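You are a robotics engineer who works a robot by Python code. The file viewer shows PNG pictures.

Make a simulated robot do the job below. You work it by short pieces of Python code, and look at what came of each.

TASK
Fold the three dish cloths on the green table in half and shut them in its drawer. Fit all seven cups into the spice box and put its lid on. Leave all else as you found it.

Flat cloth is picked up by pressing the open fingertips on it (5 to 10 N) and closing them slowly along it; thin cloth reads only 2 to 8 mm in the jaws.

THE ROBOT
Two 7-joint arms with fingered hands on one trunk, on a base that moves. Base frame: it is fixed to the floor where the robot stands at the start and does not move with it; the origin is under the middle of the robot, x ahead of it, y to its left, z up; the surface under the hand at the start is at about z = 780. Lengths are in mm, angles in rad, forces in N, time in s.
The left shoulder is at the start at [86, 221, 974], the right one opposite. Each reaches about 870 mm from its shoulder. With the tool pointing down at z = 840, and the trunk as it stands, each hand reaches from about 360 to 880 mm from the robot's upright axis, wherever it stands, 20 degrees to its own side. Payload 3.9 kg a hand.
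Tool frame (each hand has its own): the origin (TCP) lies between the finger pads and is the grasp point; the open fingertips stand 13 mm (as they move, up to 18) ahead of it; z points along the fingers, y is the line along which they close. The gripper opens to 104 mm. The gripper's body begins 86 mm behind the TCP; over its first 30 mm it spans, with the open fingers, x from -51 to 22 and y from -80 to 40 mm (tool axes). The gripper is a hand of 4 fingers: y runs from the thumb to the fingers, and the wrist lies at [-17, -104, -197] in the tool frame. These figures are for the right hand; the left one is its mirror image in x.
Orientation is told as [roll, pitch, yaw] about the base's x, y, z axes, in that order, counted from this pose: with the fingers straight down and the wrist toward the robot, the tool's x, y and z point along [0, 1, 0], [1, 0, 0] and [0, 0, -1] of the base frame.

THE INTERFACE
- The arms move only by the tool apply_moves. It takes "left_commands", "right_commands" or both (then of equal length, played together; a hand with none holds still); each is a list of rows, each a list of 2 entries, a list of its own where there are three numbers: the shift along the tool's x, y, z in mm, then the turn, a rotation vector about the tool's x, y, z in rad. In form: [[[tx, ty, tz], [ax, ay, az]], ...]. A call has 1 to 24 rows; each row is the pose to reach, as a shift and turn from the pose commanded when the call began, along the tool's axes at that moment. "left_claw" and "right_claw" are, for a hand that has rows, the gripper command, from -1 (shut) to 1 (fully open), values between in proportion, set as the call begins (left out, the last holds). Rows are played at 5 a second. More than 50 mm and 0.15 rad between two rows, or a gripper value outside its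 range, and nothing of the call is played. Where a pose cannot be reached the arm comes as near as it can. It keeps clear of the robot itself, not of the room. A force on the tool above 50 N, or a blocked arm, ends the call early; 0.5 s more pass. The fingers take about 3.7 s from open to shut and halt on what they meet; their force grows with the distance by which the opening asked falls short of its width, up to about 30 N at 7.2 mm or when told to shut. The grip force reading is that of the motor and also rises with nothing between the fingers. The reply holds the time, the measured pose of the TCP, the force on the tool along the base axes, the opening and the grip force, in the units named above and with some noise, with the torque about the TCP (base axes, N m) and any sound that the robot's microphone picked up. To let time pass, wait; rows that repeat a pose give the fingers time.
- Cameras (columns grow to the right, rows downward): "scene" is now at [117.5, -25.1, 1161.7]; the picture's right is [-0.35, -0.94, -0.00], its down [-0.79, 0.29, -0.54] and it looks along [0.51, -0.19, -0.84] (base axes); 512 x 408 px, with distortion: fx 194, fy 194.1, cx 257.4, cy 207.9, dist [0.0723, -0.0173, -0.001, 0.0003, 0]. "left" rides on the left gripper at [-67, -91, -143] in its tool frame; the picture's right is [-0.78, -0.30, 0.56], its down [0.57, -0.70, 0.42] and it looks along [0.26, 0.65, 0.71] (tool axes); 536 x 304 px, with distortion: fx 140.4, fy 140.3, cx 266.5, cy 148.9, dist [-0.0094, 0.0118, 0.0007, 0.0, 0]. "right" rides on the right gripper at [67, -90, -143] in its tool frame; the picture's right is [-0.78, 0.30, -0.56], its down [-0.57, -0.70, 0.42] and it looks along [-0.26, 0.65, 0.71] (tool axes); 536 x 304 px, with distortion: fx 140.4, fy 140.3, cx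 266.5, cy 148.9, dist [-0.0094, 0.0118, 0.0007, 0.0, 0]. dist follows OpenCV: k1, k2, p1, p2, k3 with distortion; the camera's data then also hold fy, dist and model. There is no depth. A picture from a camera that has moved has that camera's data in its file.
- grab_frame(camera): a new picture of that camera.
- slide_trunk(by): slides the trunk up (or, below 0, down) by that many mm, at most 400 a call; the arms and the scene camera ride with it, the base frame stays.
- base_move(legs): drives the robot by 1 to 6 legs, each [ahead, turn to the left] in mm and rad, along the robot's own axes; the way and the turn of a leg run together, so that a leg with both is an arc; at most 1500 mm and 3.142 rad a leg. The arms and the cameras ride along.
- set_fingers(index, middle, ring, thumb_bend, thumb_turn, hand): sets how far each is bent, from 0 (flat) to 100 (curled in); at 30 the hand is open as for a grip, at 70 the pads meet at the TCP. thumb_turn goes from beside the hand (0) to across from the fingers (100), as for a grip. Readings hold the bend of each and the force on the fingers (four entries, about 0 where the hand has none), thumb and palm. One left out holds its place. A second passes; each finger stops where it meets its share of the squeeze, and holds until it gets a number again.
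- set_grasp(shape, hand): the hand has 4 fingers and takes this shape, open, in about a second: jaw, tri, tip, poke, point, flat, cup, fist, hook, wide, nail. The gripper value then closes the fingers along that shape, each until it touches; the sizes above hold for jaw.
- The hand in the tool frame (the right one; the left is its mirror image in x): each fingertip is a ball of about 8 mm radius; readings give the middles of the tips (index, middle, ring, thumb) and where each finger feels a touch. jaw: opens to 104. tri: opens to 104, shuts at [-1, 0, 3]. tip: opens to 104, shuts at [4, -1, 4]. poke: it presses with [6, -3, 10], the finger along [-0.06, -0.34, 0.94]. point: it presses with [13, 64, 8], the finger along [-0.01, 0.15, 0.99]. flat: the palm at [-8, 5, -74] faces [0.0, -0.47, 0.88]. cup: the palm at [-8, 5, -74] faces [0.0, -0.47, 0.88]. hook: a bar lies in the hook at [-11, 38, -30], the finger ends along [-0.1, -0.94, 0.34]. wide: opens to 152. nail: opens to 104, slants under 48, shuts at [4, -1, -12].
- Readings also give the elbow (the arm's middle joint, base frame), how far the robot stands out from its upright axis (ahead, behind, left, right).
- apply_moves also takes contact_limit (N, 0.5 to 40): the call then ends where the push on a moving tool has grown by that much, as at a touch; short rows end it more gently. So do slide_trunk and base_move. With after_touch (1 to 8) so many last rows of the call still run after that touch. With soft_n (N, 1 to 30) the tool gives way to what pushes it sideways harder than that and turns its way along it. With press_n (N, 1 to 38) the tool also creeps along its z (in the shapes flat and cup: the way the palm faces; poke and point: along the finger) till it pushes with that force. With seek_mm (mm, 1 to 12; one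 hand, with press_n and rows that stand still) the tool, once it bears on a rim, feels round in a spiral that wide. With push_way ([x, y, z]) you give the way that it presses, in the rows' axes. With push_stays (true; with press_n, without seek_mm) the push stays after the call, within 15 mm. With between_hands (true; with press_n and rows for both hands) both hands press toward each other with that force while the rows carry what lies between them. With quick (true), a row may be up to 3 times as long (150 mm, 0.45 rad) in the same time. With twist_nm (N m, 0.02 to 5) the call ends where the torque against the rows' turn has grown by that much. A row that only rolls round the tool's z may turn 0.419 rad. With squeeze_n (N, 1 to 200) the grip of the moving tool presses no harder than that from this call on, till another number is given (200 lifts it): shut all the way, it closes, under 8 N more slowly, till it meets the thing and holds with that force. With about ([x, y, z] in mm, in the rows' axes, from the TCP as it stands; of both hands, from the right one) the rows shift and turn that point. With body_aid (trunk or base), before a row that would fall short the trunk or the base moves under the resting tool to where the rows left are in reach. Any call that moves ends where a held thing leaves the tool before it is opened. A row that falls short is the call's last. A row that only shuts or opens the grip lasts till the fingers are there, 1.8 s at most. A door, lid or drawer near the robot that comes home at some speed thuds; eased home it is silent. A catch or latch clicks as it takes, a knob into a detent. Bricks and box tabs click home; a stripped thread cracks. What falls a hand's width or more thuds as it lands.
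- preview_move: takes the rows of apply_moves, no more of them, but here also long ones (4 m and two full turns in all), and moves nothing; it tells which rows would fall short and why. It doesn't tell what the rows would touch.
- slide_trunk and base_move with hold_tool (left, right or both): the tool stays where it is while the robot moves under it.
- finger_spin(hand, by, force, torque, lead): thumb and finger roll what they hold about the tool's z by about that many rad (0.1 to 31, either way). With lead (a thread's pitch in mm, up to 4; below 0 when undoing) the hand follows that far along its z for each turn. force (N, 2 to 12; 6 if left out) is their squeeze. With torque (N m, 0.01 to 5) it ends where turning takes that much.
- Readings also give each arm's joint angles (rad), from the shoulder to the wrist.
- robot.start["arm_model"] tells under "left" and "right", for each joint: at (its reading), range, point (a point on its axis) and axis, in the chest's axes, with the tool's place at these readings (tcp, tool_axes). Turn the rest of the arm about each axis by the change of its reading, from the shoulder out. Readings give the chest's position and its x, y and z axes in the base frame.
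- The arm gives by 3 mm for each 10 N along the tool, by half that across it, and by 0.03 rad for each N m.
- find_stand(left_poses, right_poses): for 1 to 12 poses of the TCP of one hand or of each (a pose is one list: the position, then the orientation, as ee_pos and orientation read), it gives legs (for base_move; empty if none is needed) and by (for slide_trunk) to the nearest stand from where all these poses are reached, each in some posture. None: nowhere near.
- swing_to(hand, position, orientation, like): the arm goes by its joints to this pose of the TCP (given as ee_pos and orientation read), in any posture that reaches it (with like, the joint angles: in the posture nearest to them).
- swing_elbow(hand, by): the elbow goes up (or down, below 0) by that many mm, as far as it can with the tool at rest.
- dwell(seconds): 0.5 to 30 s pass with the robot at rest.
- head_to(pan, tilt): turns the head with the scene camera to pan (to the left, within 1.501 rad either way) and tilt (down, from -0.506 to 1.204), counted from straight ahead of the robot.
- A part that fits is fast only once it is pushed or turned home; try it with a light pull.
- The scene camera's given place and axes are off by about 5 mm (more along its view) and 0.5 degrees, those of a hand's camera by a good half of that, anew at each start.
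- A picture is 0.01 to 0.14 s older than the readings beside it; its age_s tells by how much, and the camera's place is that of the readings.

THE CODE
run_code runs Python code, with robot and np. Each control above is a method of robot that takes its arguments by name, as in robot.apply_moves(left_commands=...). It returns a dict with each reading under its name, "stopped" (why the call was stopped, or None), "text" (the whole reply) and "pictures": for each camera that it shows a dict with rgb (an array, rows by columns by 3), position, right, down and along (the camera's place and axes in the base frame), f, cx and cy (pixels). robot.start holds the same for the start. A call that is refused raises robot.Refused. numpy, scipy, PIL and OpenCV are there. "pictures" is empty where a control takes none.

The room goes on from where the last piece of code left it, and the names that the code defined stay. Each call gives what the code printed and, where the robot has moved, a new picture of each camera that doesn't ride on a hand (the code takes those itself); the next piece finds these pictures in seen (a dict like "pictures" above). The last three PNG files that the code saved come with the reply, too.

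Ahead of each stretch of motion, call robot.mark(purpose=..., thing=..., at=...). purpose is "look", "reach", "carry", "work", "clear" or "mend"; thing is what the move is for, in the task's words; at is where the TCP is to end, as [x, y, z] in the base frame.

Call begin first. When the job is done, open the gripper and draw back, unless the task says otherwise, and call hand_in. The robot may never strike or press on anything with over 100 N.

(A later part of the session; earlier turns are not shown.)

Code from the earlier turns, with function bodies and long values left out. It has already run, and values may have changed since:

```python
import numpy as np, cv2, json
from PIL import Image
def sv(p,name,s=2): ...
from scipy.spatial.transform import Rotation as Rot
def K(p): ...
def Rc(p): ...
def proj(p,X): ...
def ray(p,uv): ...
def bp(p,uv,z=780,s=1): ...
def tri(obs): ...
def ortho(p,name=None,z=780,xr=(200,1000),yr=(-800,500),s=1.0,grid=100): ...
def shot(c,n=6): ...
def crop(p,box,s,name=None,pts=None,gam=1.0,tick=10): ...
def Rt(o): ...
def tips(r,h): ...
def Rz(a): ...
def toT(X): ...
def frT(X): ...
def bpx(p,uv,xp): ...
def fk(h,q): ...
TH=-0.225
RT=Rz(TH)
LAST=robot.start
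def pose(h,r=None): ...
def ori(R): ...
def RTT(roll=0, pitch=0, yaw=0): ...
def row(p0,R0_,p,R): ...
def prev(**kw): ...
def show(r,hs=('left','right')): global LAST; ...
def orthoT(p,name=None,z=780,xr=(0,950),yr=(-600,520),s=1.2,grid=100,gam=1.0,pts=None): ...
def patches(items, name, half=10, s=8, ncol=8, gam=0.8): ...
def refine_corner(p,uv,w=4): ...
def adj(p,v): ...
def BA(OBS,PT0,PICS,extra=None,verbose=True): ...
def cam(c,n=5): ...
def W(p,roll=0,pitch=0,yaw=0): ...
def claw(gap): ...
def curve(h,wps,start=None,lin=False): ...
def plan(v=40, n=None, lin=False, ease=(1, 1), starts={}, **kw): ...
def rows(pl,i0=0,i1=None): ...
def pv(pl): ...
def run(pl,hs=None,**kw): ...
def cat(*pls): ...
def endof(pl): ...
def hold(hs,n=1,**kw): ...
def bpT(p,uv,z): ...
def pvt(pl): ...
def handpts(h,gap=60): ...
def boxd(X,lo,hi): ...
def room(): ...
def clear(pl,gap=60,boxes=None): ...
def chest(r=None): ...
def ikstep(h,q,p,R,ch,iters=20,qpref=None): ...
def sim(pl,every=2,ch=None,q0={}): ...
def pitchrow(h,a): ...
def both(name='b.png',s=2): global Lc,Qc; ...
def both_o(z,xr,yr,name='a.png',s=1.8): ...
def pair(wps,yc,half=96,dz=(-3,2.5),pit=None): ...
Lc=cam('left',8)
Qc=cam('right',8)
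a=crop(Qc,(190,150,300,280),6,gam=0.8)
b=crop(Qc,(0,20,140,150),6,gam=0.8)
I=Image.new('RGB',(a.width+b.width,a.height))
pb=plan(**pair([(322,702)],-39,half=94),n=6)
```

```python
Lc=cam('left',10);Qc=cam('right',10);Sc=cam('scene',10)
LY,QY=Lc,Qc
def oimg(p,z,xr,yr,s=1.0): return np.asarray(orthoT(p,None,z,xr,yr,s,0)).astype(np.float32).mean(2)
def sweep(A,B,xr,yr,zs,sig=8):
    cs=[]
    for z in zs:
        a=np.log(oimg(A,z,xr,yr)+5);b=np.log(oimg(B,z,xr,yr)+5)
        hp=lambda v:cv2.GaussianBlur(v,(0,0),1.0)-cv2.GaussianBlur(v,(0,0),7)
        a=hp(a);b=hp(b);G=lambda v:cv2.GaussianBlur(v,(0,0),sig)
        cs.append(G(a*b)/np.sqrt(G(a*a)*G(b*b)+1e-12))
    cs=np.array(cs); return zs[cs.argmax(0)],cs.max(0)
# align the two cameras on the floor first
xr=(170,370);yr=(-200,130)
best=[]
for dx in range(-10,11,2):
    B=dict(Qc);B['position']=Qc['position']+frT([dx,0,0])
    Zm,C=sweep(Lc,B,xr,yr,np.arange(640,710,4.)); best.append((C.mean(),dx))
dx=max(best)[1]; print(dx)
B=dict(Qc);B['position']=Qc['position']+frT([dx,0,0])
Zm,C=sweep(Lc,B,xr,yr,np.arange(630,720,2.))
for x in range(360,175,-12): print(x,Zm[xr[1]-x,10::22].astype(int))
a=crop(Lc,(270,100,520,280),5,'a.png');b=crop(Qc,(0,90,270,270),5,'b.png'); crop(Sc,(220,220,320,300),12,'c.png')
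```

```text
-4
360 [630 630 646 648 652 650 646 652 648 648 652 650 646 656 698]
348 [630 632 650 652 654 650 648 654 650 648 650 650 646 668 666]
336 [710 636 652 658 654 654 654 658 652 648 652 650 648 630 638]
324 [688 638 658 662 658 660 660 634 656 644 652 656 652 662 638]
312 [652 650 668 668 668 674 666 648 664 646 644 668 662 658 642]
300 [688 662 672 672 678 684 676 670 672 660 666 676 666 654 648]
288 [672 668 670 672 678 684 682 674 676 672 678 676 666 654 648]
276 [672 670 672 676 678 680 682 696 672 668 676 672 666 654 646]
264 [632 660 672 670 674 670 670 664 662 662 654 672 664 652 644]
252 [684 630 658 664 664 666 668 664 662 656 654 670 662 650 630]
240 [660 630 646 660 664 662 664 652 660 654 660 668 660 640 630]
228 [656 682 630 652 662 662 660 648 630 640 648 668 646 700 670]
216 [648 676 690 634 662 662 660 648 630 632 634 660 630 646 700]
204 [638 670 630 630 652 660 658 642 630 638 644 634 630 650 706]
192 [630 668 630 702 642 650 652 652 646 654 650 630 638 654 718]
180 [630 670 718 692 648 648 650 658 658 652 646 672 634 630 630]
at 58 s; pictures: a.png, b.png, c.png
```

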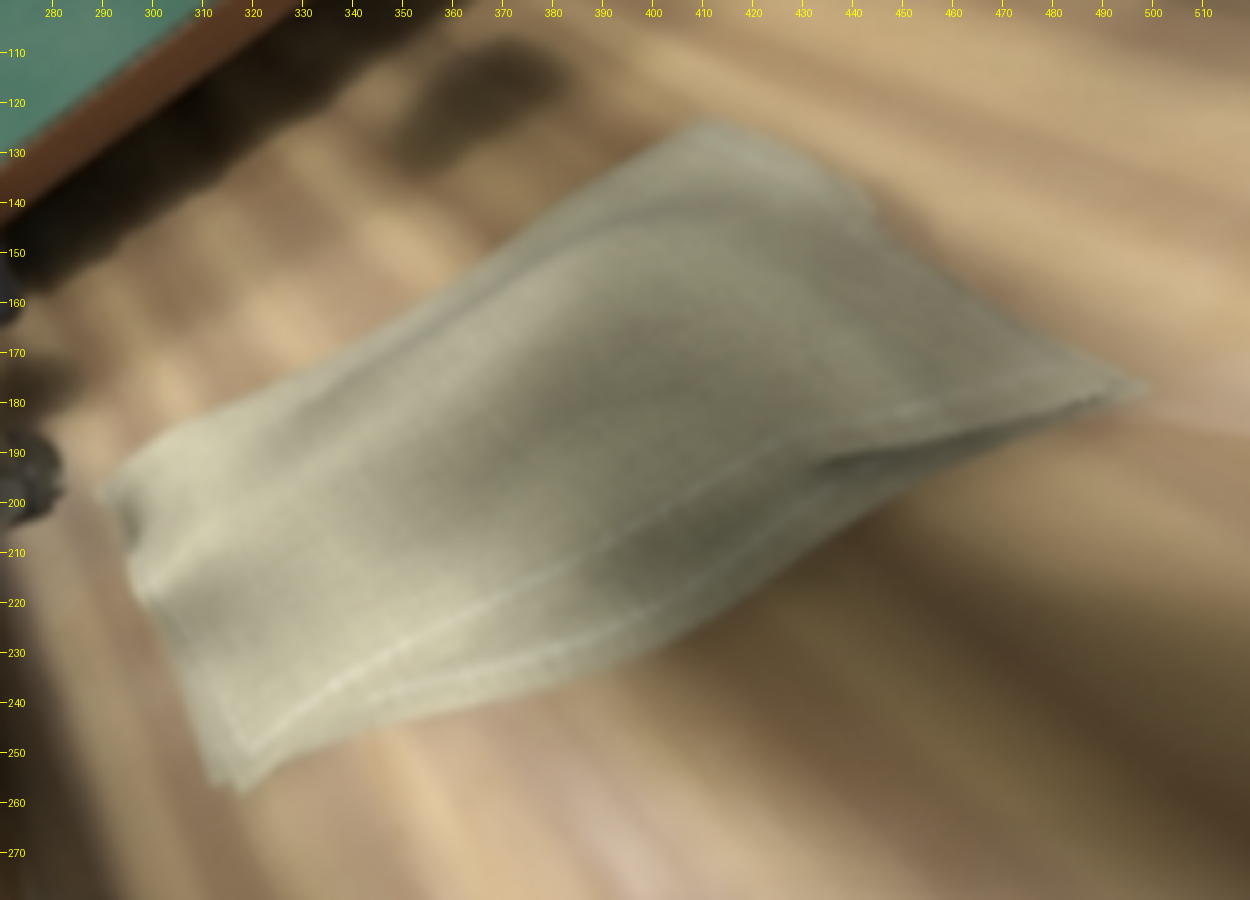

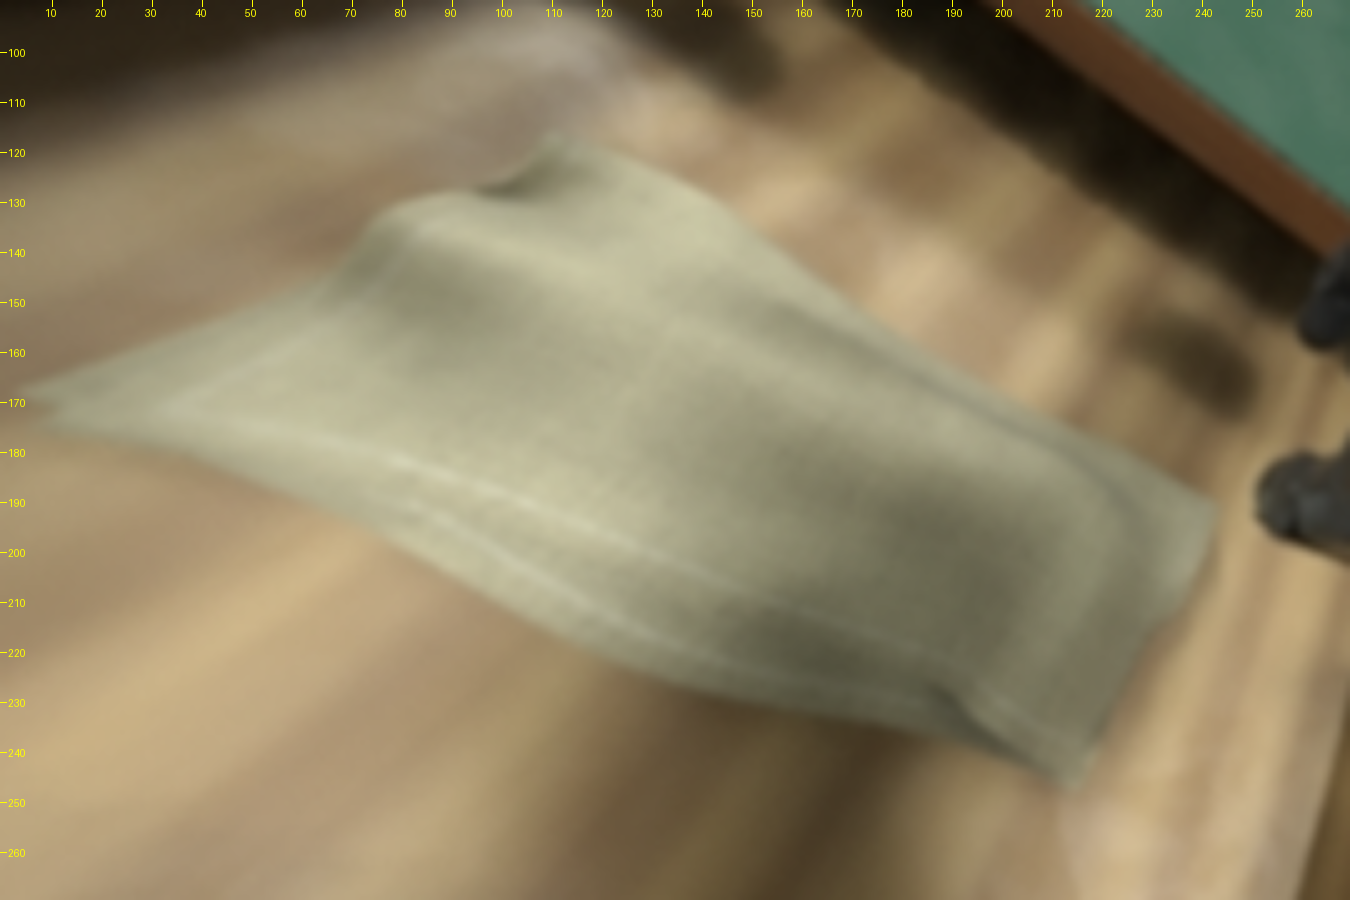

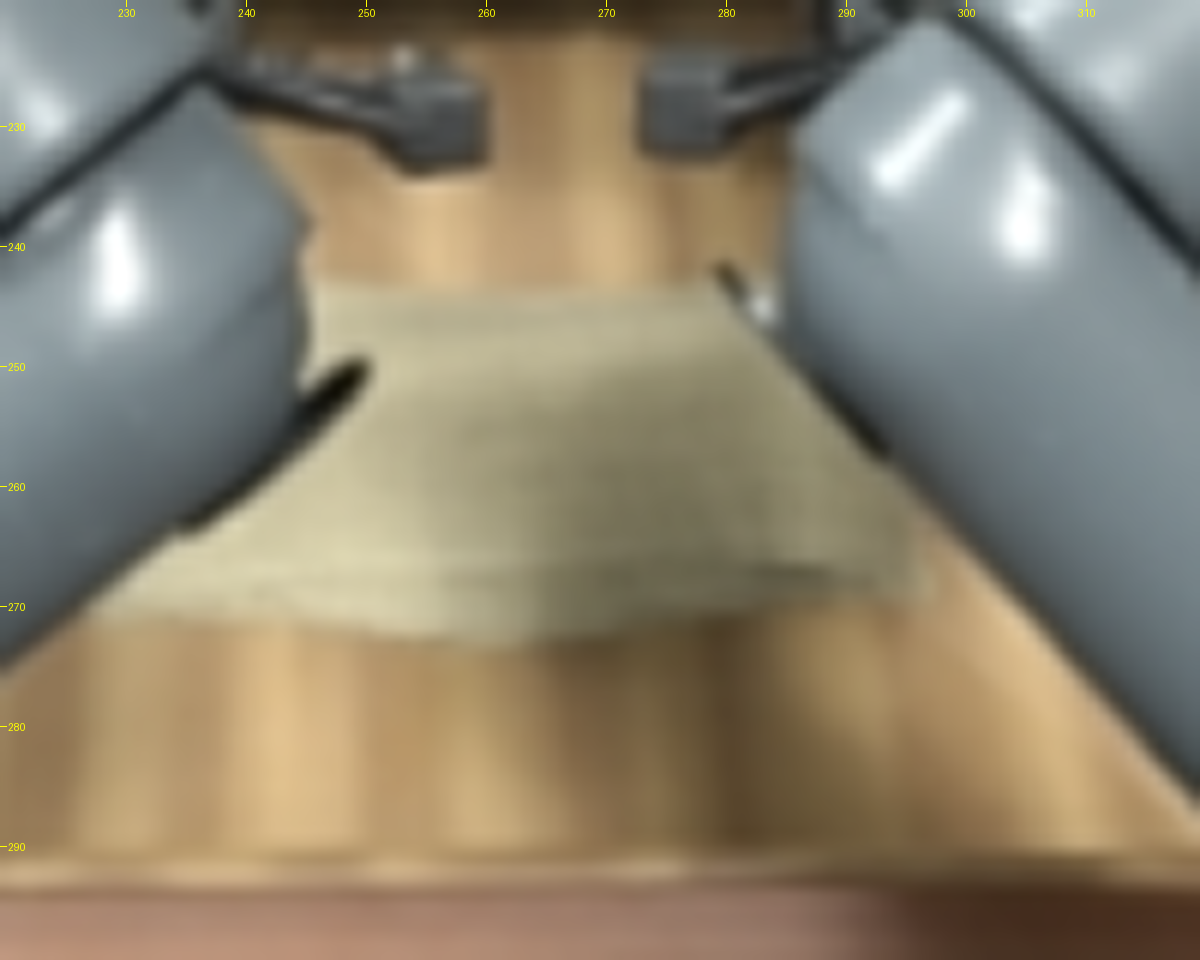

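```python
robot.mark(purpose='work',thing='yellow dish cloth (smooth it flat)',at=frT([277,-125,672]).tolist())
pl=plan(left=[W((278,52,740),0,-0.008,0),W((274,52,682),0,-0.008,0)],right=[W((280,-126,745),0,-0.018,0),W((277,-126,688),0,-0.018,0)],v=20)
if pv(pl):
    r=run(pl,left_claw=claw(64),right_claw=claw(62))
    r=hold(['left','right'],8,press_n=4)
    print([round(v,2) for v in r['left_moment']],[round(v,2) for v in r['right_moment']])
    both('a.png')
    both_o(660,(100,450),(-260,190),'b.png',1.6)
```

```text
preview 9 every row is in reach
t 60.8 stopped: None | base [-157.7, 23.2, -0.23] chest z 1126.3
  left T [273.8  52.4 681.9] o [0.002, -0.009, -0.005] F [-0.2 -0.2  0.3] gap 61.7 g 0.1 ff [0.0, 0.0, 0.0, 0.1, 0.0, 0.0] elbT [-76.2 314.8 858. ] q [-0.026, 0.468, -0.895, 2.012, -0.288, -1.257, 1.035]
  right T [ 276.4 -126.1  687.7] o [-0.004, -0.01, 0.002] F [-0.6 -0.2 -0.1] gap 61.6 g 0.1 ff [0.0, 0.0, 0.1, 0.1, 0.0, 0.1] elbT [-111.9 -340.6  853.9] q [-0.141, 0.422, -0.749, 2.054, -0.274, -1.204, 0.857]
   {"left joints allow a turn about the tool's z of": [4.712, -0.349], "right joints allow a turn about the tool's z of": [0.349, -4.712]}
t 62.9 stopped: None | base [-157.7, 23.2, -0.23] chest z 1126.3
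  left T [274.2  51.4 676.6] o [0.002, -0.007, -0.005] F [-0.9 -0.2  5.4] gap 65.2 g 10.7 ff [0.0, 0.0, 0.0, 0.0, 0.1, 0.0] elbT [-75.7 313.1 857. ] q [-0.024, 0.461, -0.895, 1.991, -0.288, -1.243, 1.038]
  right T [ 276.7 -126.1  681.2] o [-0.004, -0.01, 0.002] F [-0.7 -0.7  4.4] gap 61.7 g 0.1 ff [0.0, 0.1, 0.0, 0.1, 0.0, 0.0] elbT [-111.9 -340.6  853.9] q [-0.141, 0.419, -0.749, 2.033, -0.278, -1.185, 0.864]
   {"left joints allow a turn about the tool's z of": [4.712, -0.349], "right joints allow a turn about the tool's z of": [0.349, -4.712]}
[0.08, 0.22, 0.02] [0.05, 0.06, 0.01]
at 63 s; pictures: scene, a.png, b.png
```

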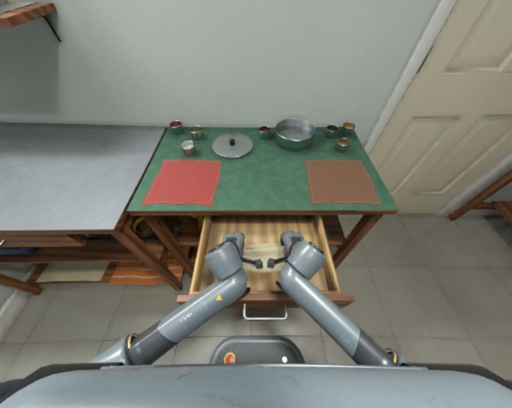

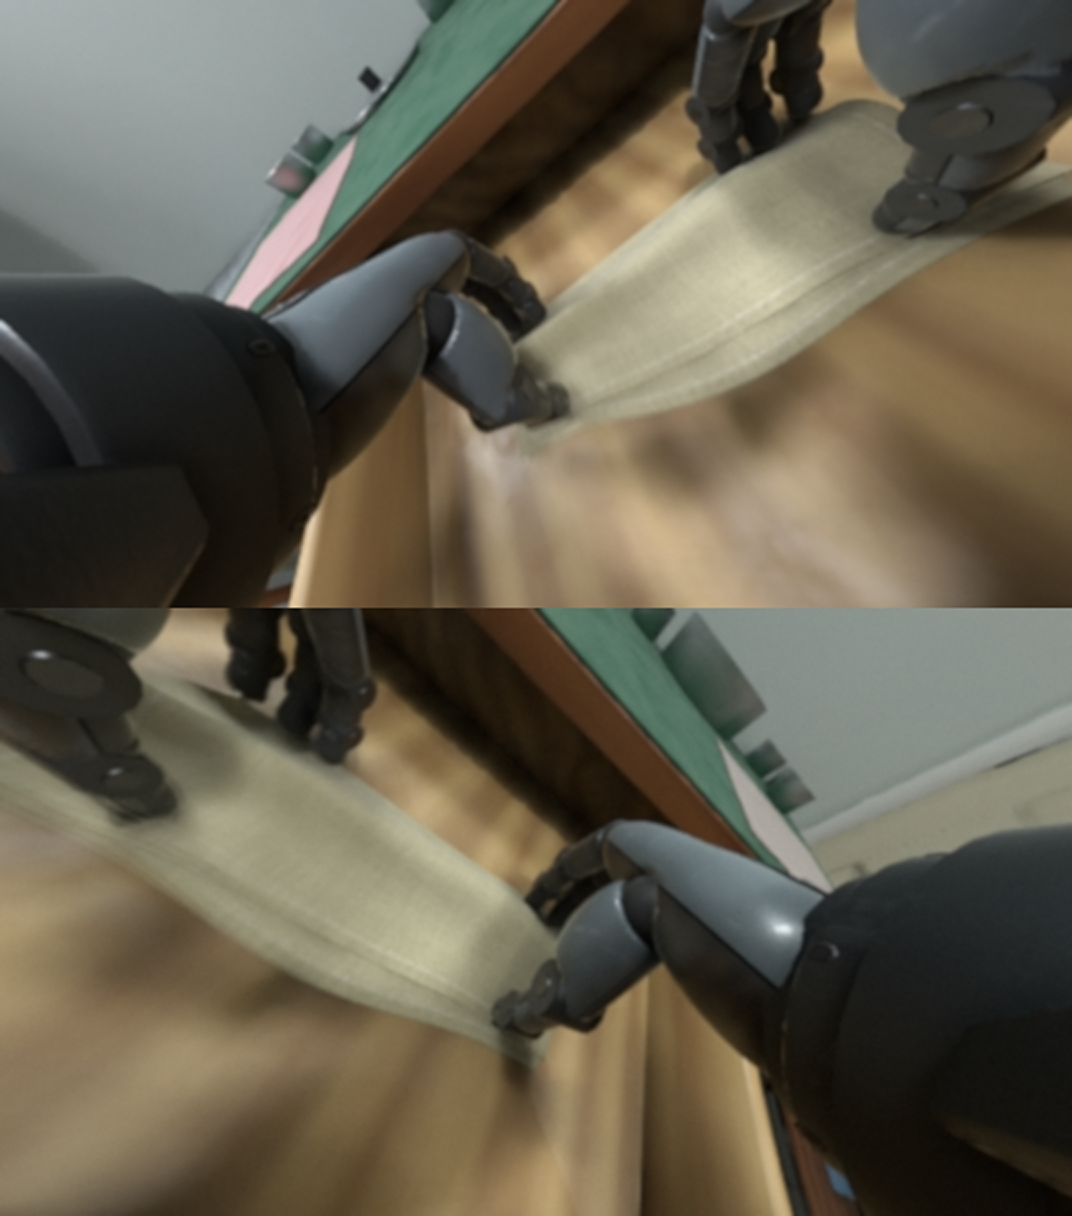

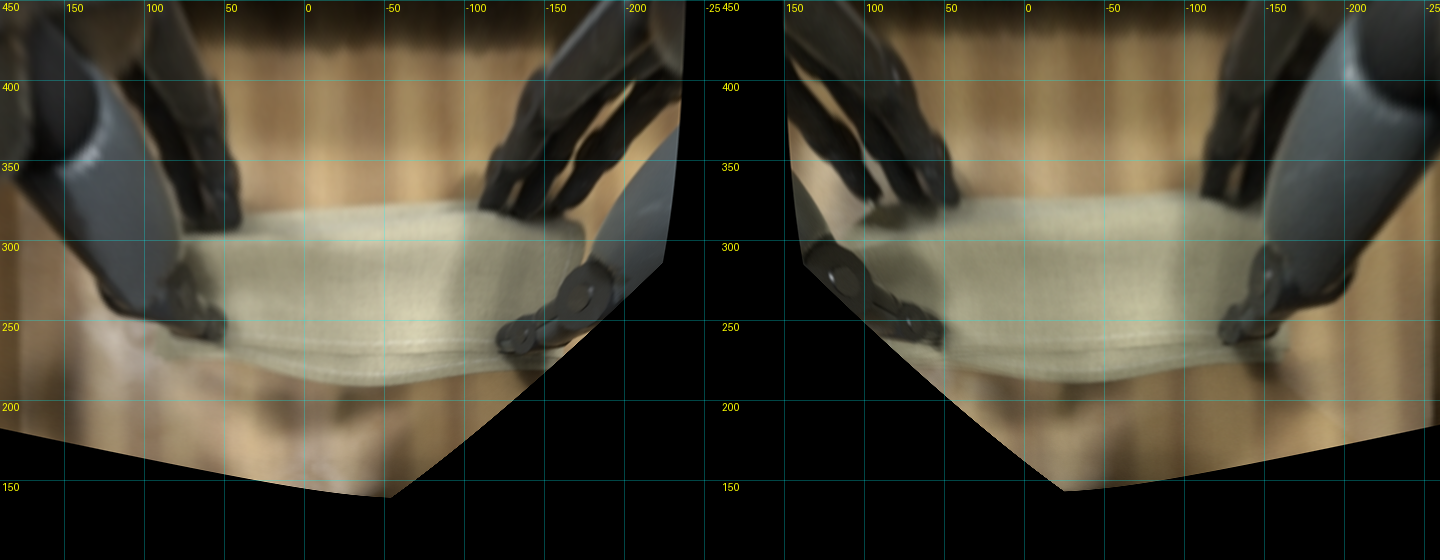

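```python
r=show(robot.apply_moves(left_commands=[pitchrow('left',0.016)]*8,right_commands=[pitchrow('right',0.003)]*8,press_n=5,left_claw=claw(100),right_claw=claw(92)))
print([round(v,2) for v in r['left_moment']],[round(v,2) for v in r['right_moment']])
both('a.png')
both_o(664,(100,450),(-260,190),'b.png',1.6)
```

```text
t 66.0 stopped: None | base [-157.7, 23.2, -0.23] chest z 1126.3
  left T [274.1  52.3 674. ] o [0.002, -0.002, -0.004] F [-0.3  0.3  6.4] gap 101.0 g 0.1 ff [0.0, 3.3, 0.1, 0.2, 0.0, 0.0] elbT [-74.8 313.3 857.1] q [-0.024, 0.461, -0.894, 1.984, -0.283, -1.241, 1.037]
  right T [ 276.2 -125.3  679.9] o [-0.004, -0.012, 0.002] F [-1.8 -0.5  6.7] gap 94.0 g 0.0 ff [0.1, 2.1, 0.1, 0.0, 0.0, 0.0] elbT [-113.1 -339.9  854. ] q [-0.143, 0.419, -0.752, 2.028, -0.283, -1.182, 0.866]
   {"left joints allow a turn about the tool's z of": [4.712, -0.349], "right joints allow a turn about the tool's z of": [0.349, -4.712]}
[0.07, -0.05, 0.02] [0.07, 0.05, 0.0]
at 66 s; pictures: scene, a.png, b.png
```

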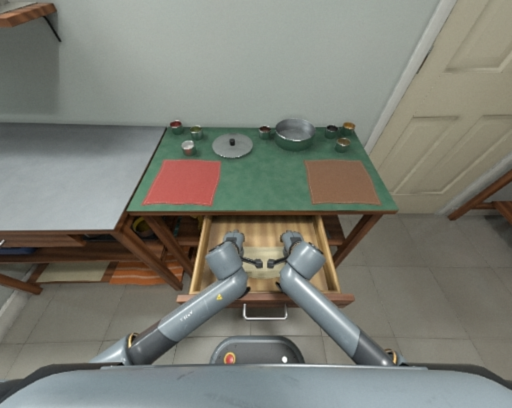

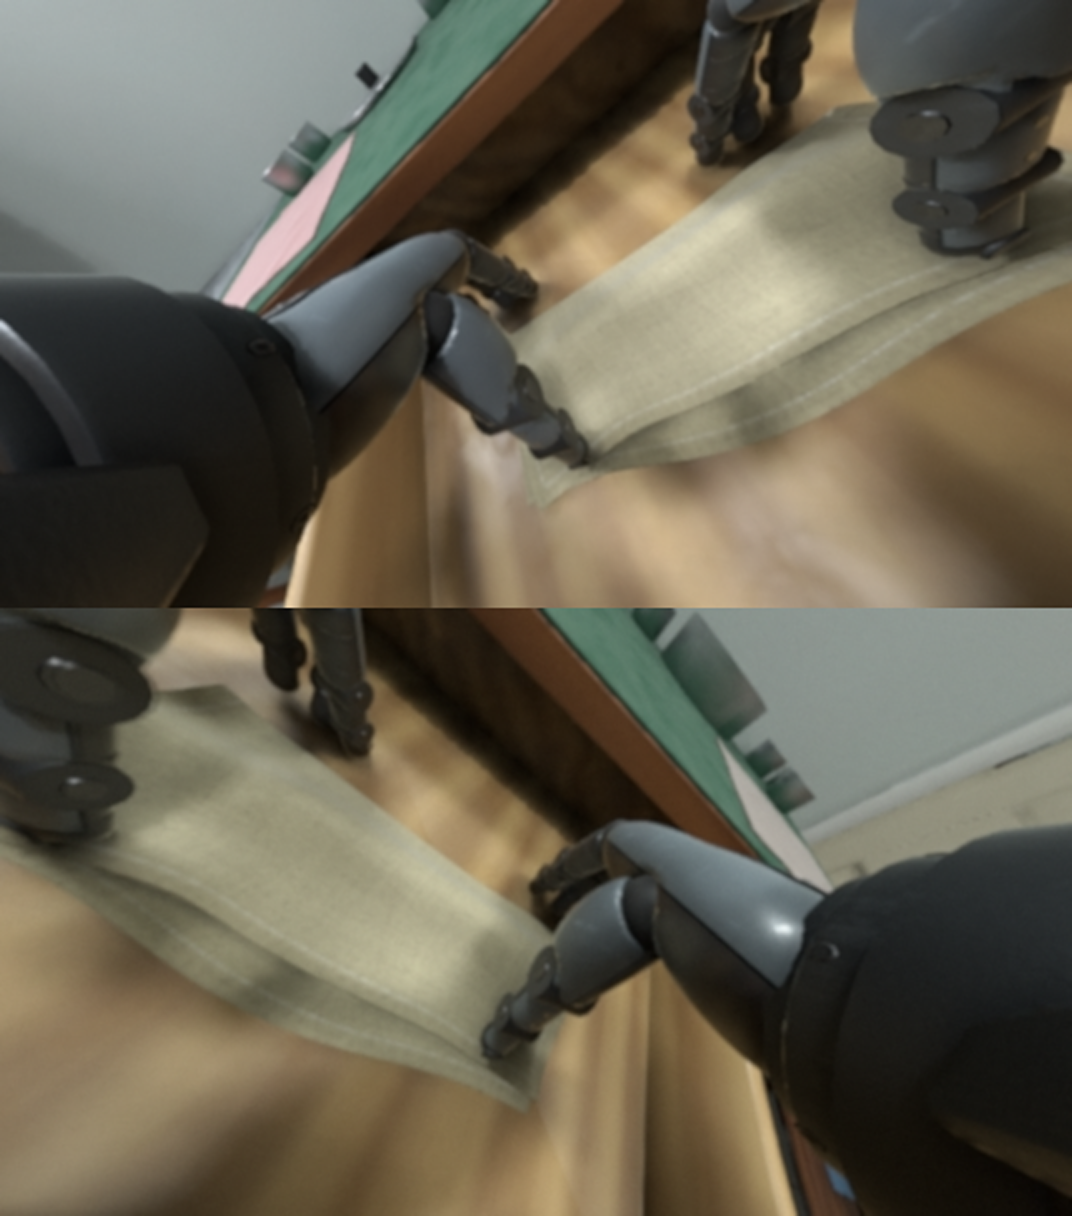

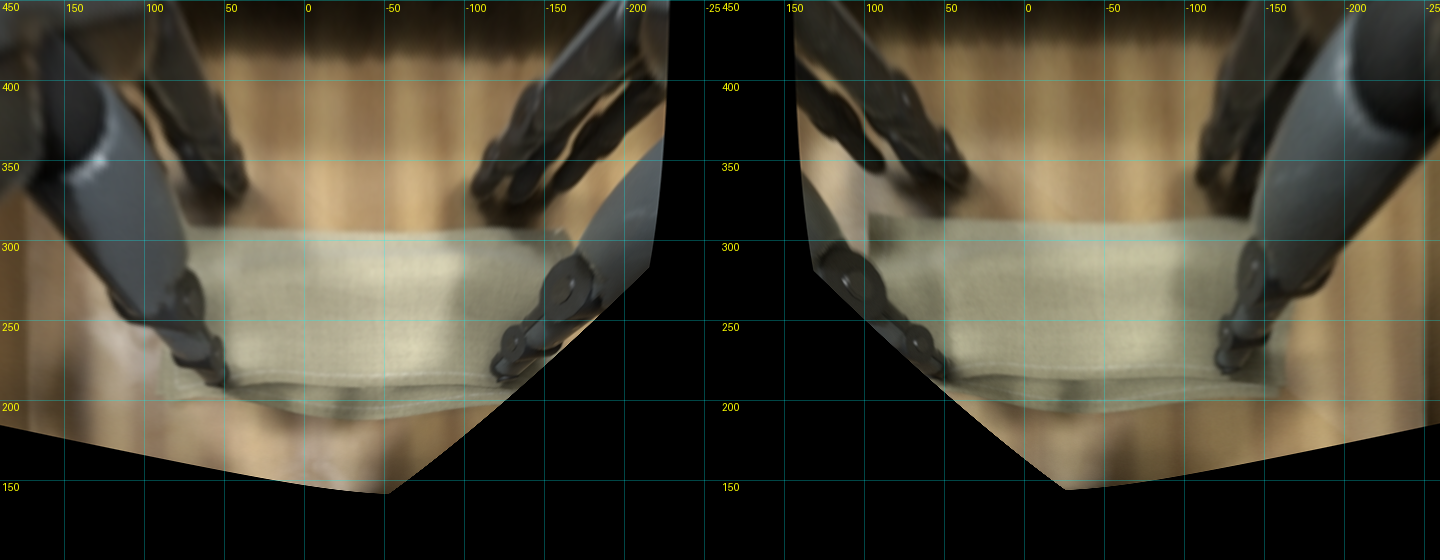

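```python
robot.mark(purpose='work',thing='yellow dish cloth (slide to the drawer front)',at=frT([228,-125,680]).tolist())
def shiftrows(h,ds,pitch=0):
    p0,r0=pose(h); R=RT@Rot.from_euler('y',pitch).as_matrix()@RT.T@r0
    return [row(p0,r0,p0+frT(np.array(d,float)),R) for d in ds]
ds=[(0,0,0)]*3+[(-x,0,0) for x in (4,12,22,32,41,46)]
r=show(robot.apply_moves(left_commands=shiftrows('left',ds,-0.03),right_commands=shiftrows('right',ds,-0.03),press_n=2))
both('a.png')
both_o(664,(100,450),(-260,190),'b.png',1.6)
```

```text
t 68.4 stopped: None | base [-157.7, 23.2, -0.23] chest z 1126.3
  left T [227.6  52.6 675.1] o [0.002, -0.021, -0.005] F [ 1.  -0.3  2.5] gap 97.9 g 0.1 ff [0.0, 0.1, 0.0, 0.0, 0.1, 0.1] elbT [-116.   323.2  862. ] q [-0.152, 0.503, -0.946, 2.079, -0.414, -1.229, 1.082]
  right T [ 230.2 -125.9  681.6] o [-0.004, -0.04, 0.003] F [ 0.4 -0.6  2.2] gap 92.9 g 0.0 ff [0.1, 0.0, 0.0, 0.0, 0.1, 0.0] elbT [-159.2 -348.3  865.1] q [-0.291, 0.461, -0.796, 2.128, -0.415, -1.136, 0.911]
   {"left joints allow a turn about the tool's z of": [4.712, -0.349], "right joints allow a turn about the tool's z of": [0.349, -4.712]}
at 68 s; pictures: scene, a.png, b.png
```

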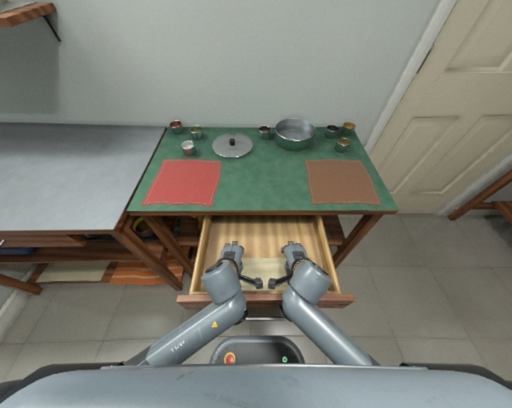

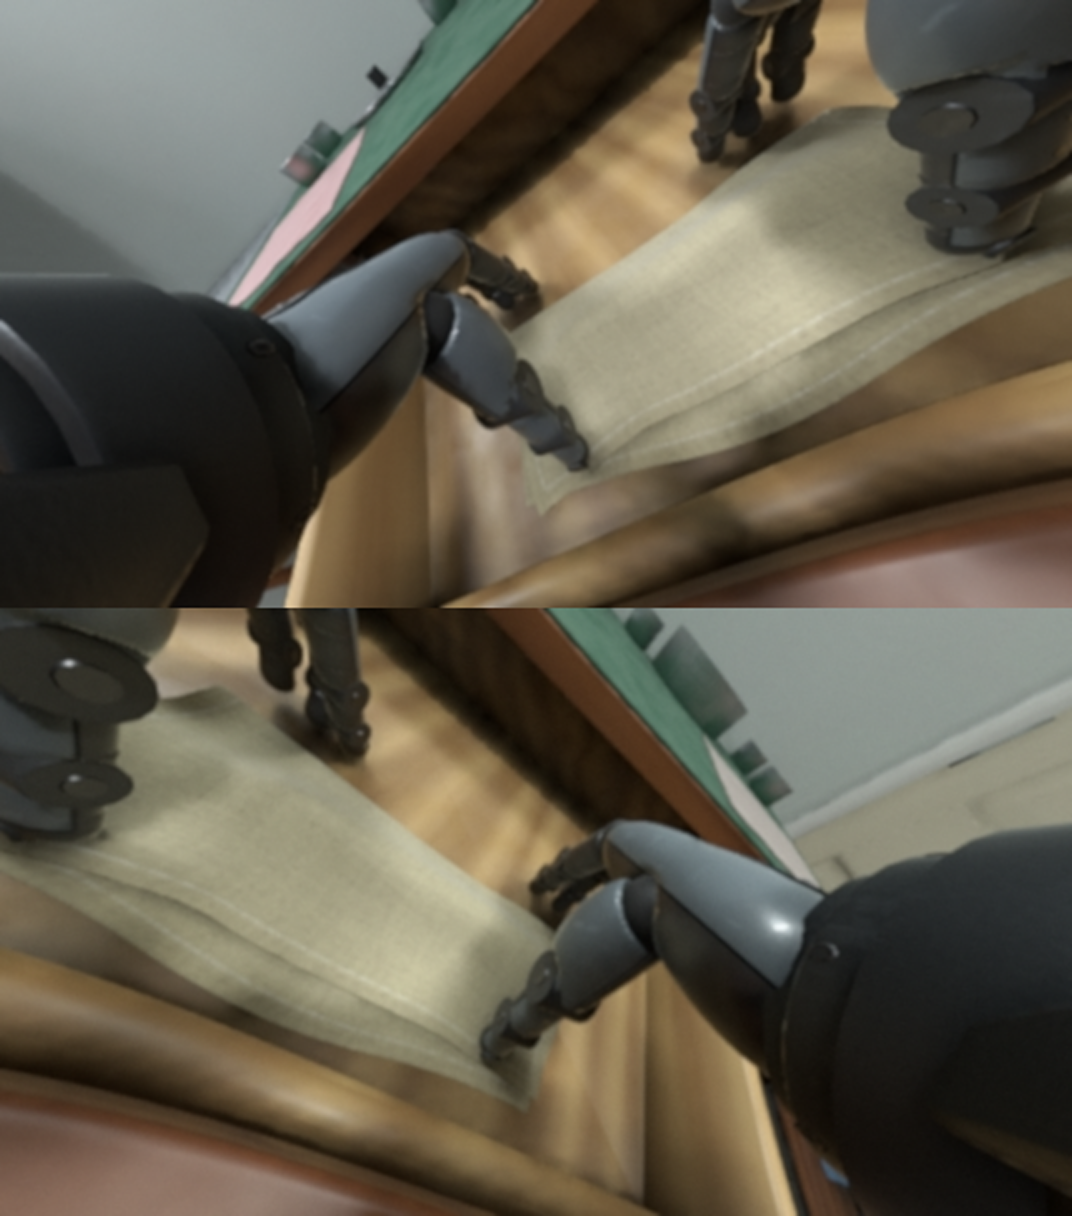

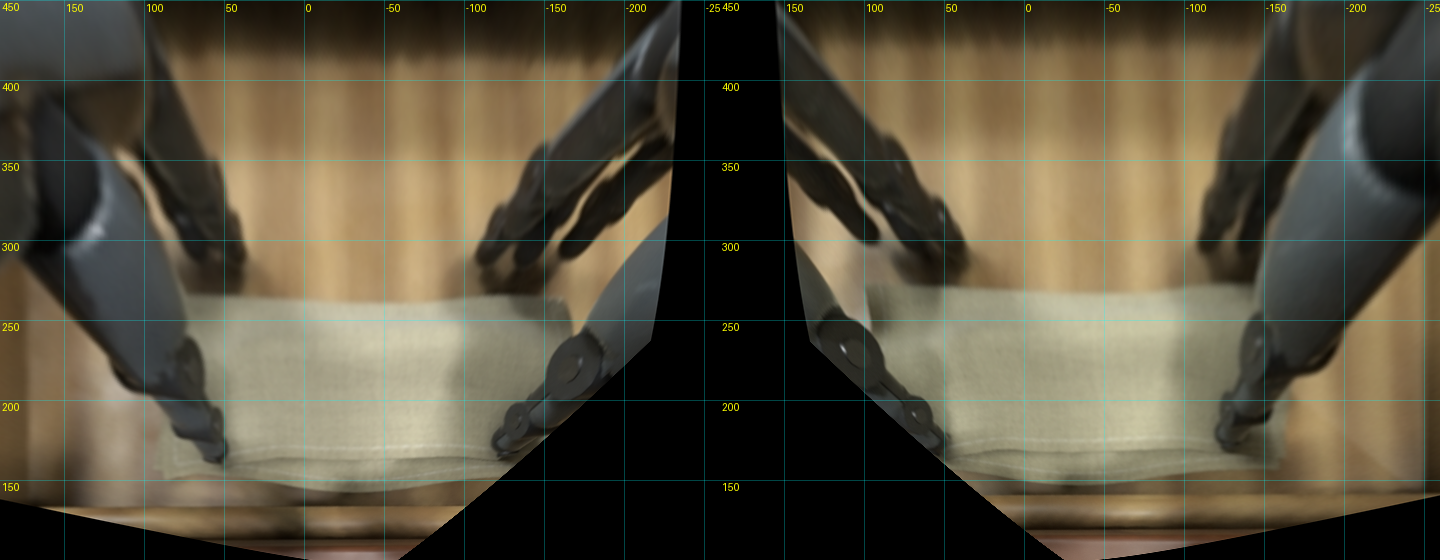

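```python
S=cam('scene',8); SR=S
orthoT(S,'a.png',783,(380,720),(-520,440),1.6,50)
def chest_at(x,y,hd,z=None):
    c=frT([x,y,0]); c[2]=z or LAST['chest position'][2]; return c,Rz(TH+hd)
bT=toT([*LAST['robot x, y, heading'][:2],0]); print(bT)
for yc,sg in ((268,1),(-344,-1)):
  for hd in (0.2,0.28,0.35,0.42):
    ch=chest_at(bT[0],bT[1],sg*hd); o=[]
    for h,y in (('left',yc+96),('right',yc-96)):
        q0=np.array([0.7,0.22,-0.5,1.3,0.15,-1.25,0.65])
        for z in (793,):
            q,e,pts=ikstep(h,q0,*W((560,y,z)),ch,60); o.append((h[0],round(e),q.round(2).tolist(),pts[3].round().tolist()))
    print(yc,hd,o)
print(robot.find_stand(left_poses=[[*frT([560,364,793]),0,0,TH]],right_poses=[[*frT([560,172,793]),0,0,TH]])['text'])
```

```text
[-158.9  -12.6    0. ]
268 0.2 [('l', 0, [0.9, 0.39, -0.4, 0.87, 0.6, -0.99, 0.09], [109.0, 328.0, 988.0]), ('r', 0, [1.1, -0.12, -0.61, 0.59, 0.06, -1.12, 1.04], [187.0, -66.0, 1007.0])]
268 0.28 [('l', 0, [1.04, 0.28, -0.47, 0.67, 0.65, -0.92, 0.04], [112.0, 312.0, 1013.0]), ('r', 0, [0.97, -0.01, -0.56, 0.8, 0.01, -1.22, 1.03], [198.0, -78.0, 979.0])]
268 0.35 [('l', 0, [1.3, 0.22, -1.11, 0.35, 1.31, -0.72, 0.01], [123.0, 292.0, 1066.0]), ('r', 0, [0.88, 0.07, -0.52, 0.94, -0.02, -1.28, 1.02], [205.0, -83.0, 960.0])]
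268 0.42 [('l', 38, [1.38, 0.02, -1.34, 0.1, 1.67, -0.7, -0.16], [114.0, 251.0, 1067.0]), ('r', 0, [0.8, 0.15, -0.47, 1.06, -0.03, -1.32, 1.01], [210.0, -87.0, 945.0])]
-344 0.2 [('l', 22, [1.44, -0.28, -2.03, 0.1, 1.6, -0.88, 1.14], [160.0, -18.0, 1049.0]), ('r', 0, [0.98, 0.43, -0.38, 0.71, 0.71, -0.94, -0.06], [118.0, -361.0, 1010.0])]
-344 0.28 [('l', 0, [1.27, -0.19, -0.64, 0.26, 0.14, -1.0, 1.11], [186.0, -19.0, 1048.0]), ('r', 0, [1.24, 0.33, -0.84, 0.34, 1.18, -0.77, -0.14], [133.0, -336.0, 1063.0])]
-344 0.35 [('l', 0, [1.07, -0.04, -0.56, 0.62, 0.02, -1.17, 1.09], [204.0, 9.0, 1001.0]), ('r', 34, [1.34, 0.18, -1.25, 0.12, 1.67, -0.72, -0.27], [127.0, -303.0, 1070.0])]
-344 0.42 [('l', 0, [0.96, 0.05, -0.51, 0.8, -0.02, -1.25, 1.08], [213.0, 18.0, 977.0]), ('r', 62, [1.35, 0.09, -1.26, 0.1, 1.67, -0.73, -0.28], [111.0, -296.0, 1066.0])]
legs: [[0.0, 0.785], [212.1, 0.0], [0.0, -0.785]]
by: 0.0
at 68 s; pictures: scene, a.png
```

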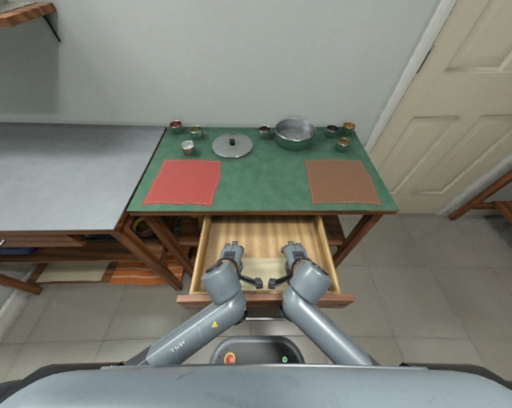

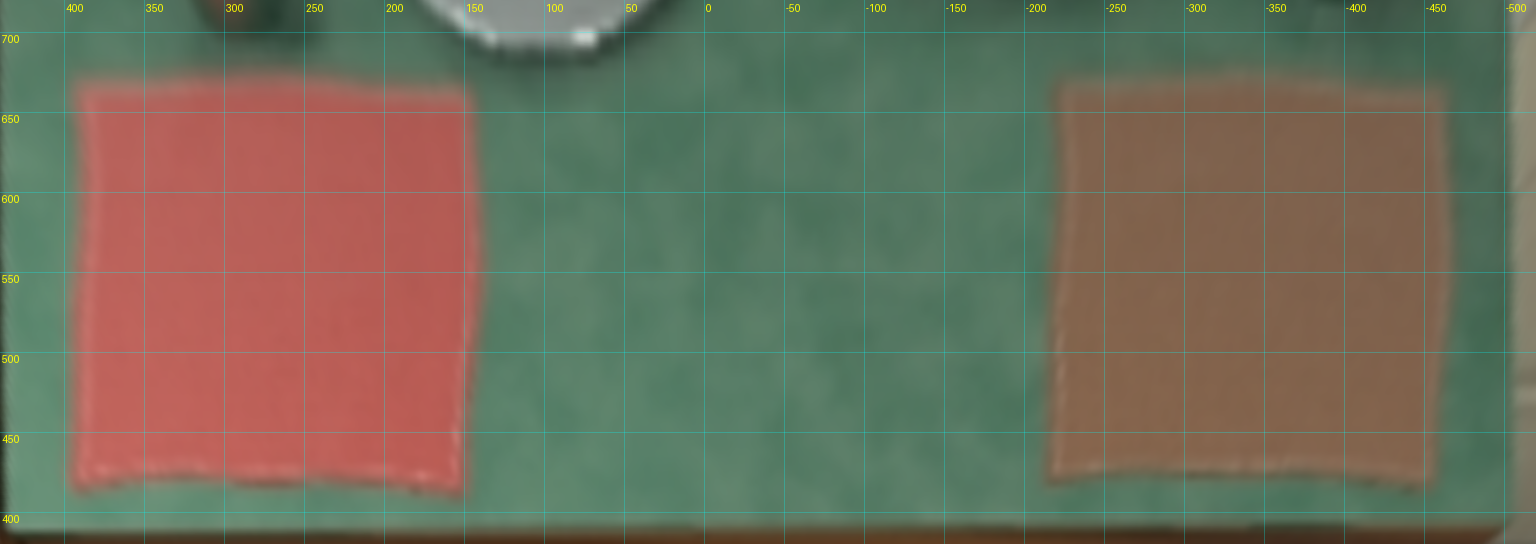

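```python
robot.mark(purpose='clear',thing='yellow dish cloth',at=frT([400,-135,850]).tolist())
pl=plan(**pair([(236,730),(290,815),(420,865)],-30,half=96),v=40)
print({h:c.min() for h,c in clear(pl,95).items()})
if pv(pl):
    r=run(pl,left_claw=claw(90),right_claw=claw(90))
    S=cam('scene'); crop(S,(180,190,360,310),7,'a.png')
    robot.mark(purpose='reach',thing='red dish cloth',at=frT([556,172,795]).tolist())
    r=show(robot.base_move(legs=[[80,0.27]]))
    S=cam('scene',8); orthoT(S,'b.png',783,(380,720),(-520,440),1.6,50)
    both('c.png')
```

```text
{'left': np.float64(13.242423025213157), 'right': np.float64(15.078259819599197)}
preview 10 every row is in reach
t 70.7 stopped: None | base [-157.7, 23.2, -0.23] chest z 1126.5
  left T [420.6  65.5 862.4] o [-0.003, -0.002, 0.003] F [-0.1  0.3  0.2] gap 91.4 g 0.0 ff [0.0, 0.0, 0.1, 0.0, 0.1, 0.0] elbT [ 75.  268.4 889.9] q [0.464, 0.326, -0.56, 1.939, 0.113, -1.627, 0.756]
  right T [ 420.2 -126.2  867.7] o [0.003, 0.0, -0.002] F [-0.5 -0.4  0.5] gap 91.3 g 0.2 ff [0.1, 0.0, 0.1, 0.0, 0.1, 0.0] elbT [  60.1 -289.9  879.2] q [0.417, 0.25, -0.459, 1.95, 0.066, -1.641, 0.621]
   {"left joints allow a turn about the tool's z of": [4.014, -0.524], "right joints allow a turn about the tool's z of": [0.349, -4.014]}
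t 72.6 stopped: None | base [-79.3, 12.0, 0.033] chest z 1126.7
  left T [456.1 224.1 862.6] o [-0.003, -0.005, 0.27] F [-0.3 -0.1  0.2] gap 91.4 g 0.1 ff [0.0, 0.0, 0.0, 0.0, 0.0, 0.0] elbT [ 69.4 330.  888.8] q [0.461, 0.326, -0.562, 1.943, 0.11, -1.627, 0.757]
  right T [506.5  38.2 867.8] o [0.003, -0.004, 0.262] F [-0.2 -0.3  0. ] gap 91.3 g 0.1 ff [0.1, 0.0, 0.0, 0.1, 0.1, 0.1] elbT [ 201.6 -213.5  878.1] q [0.414, 0.251, -0.459, 1.951, 0.063, -1.637, 0.621]
at 73 s; pictures: scene, a.png, b.png, c.png
```

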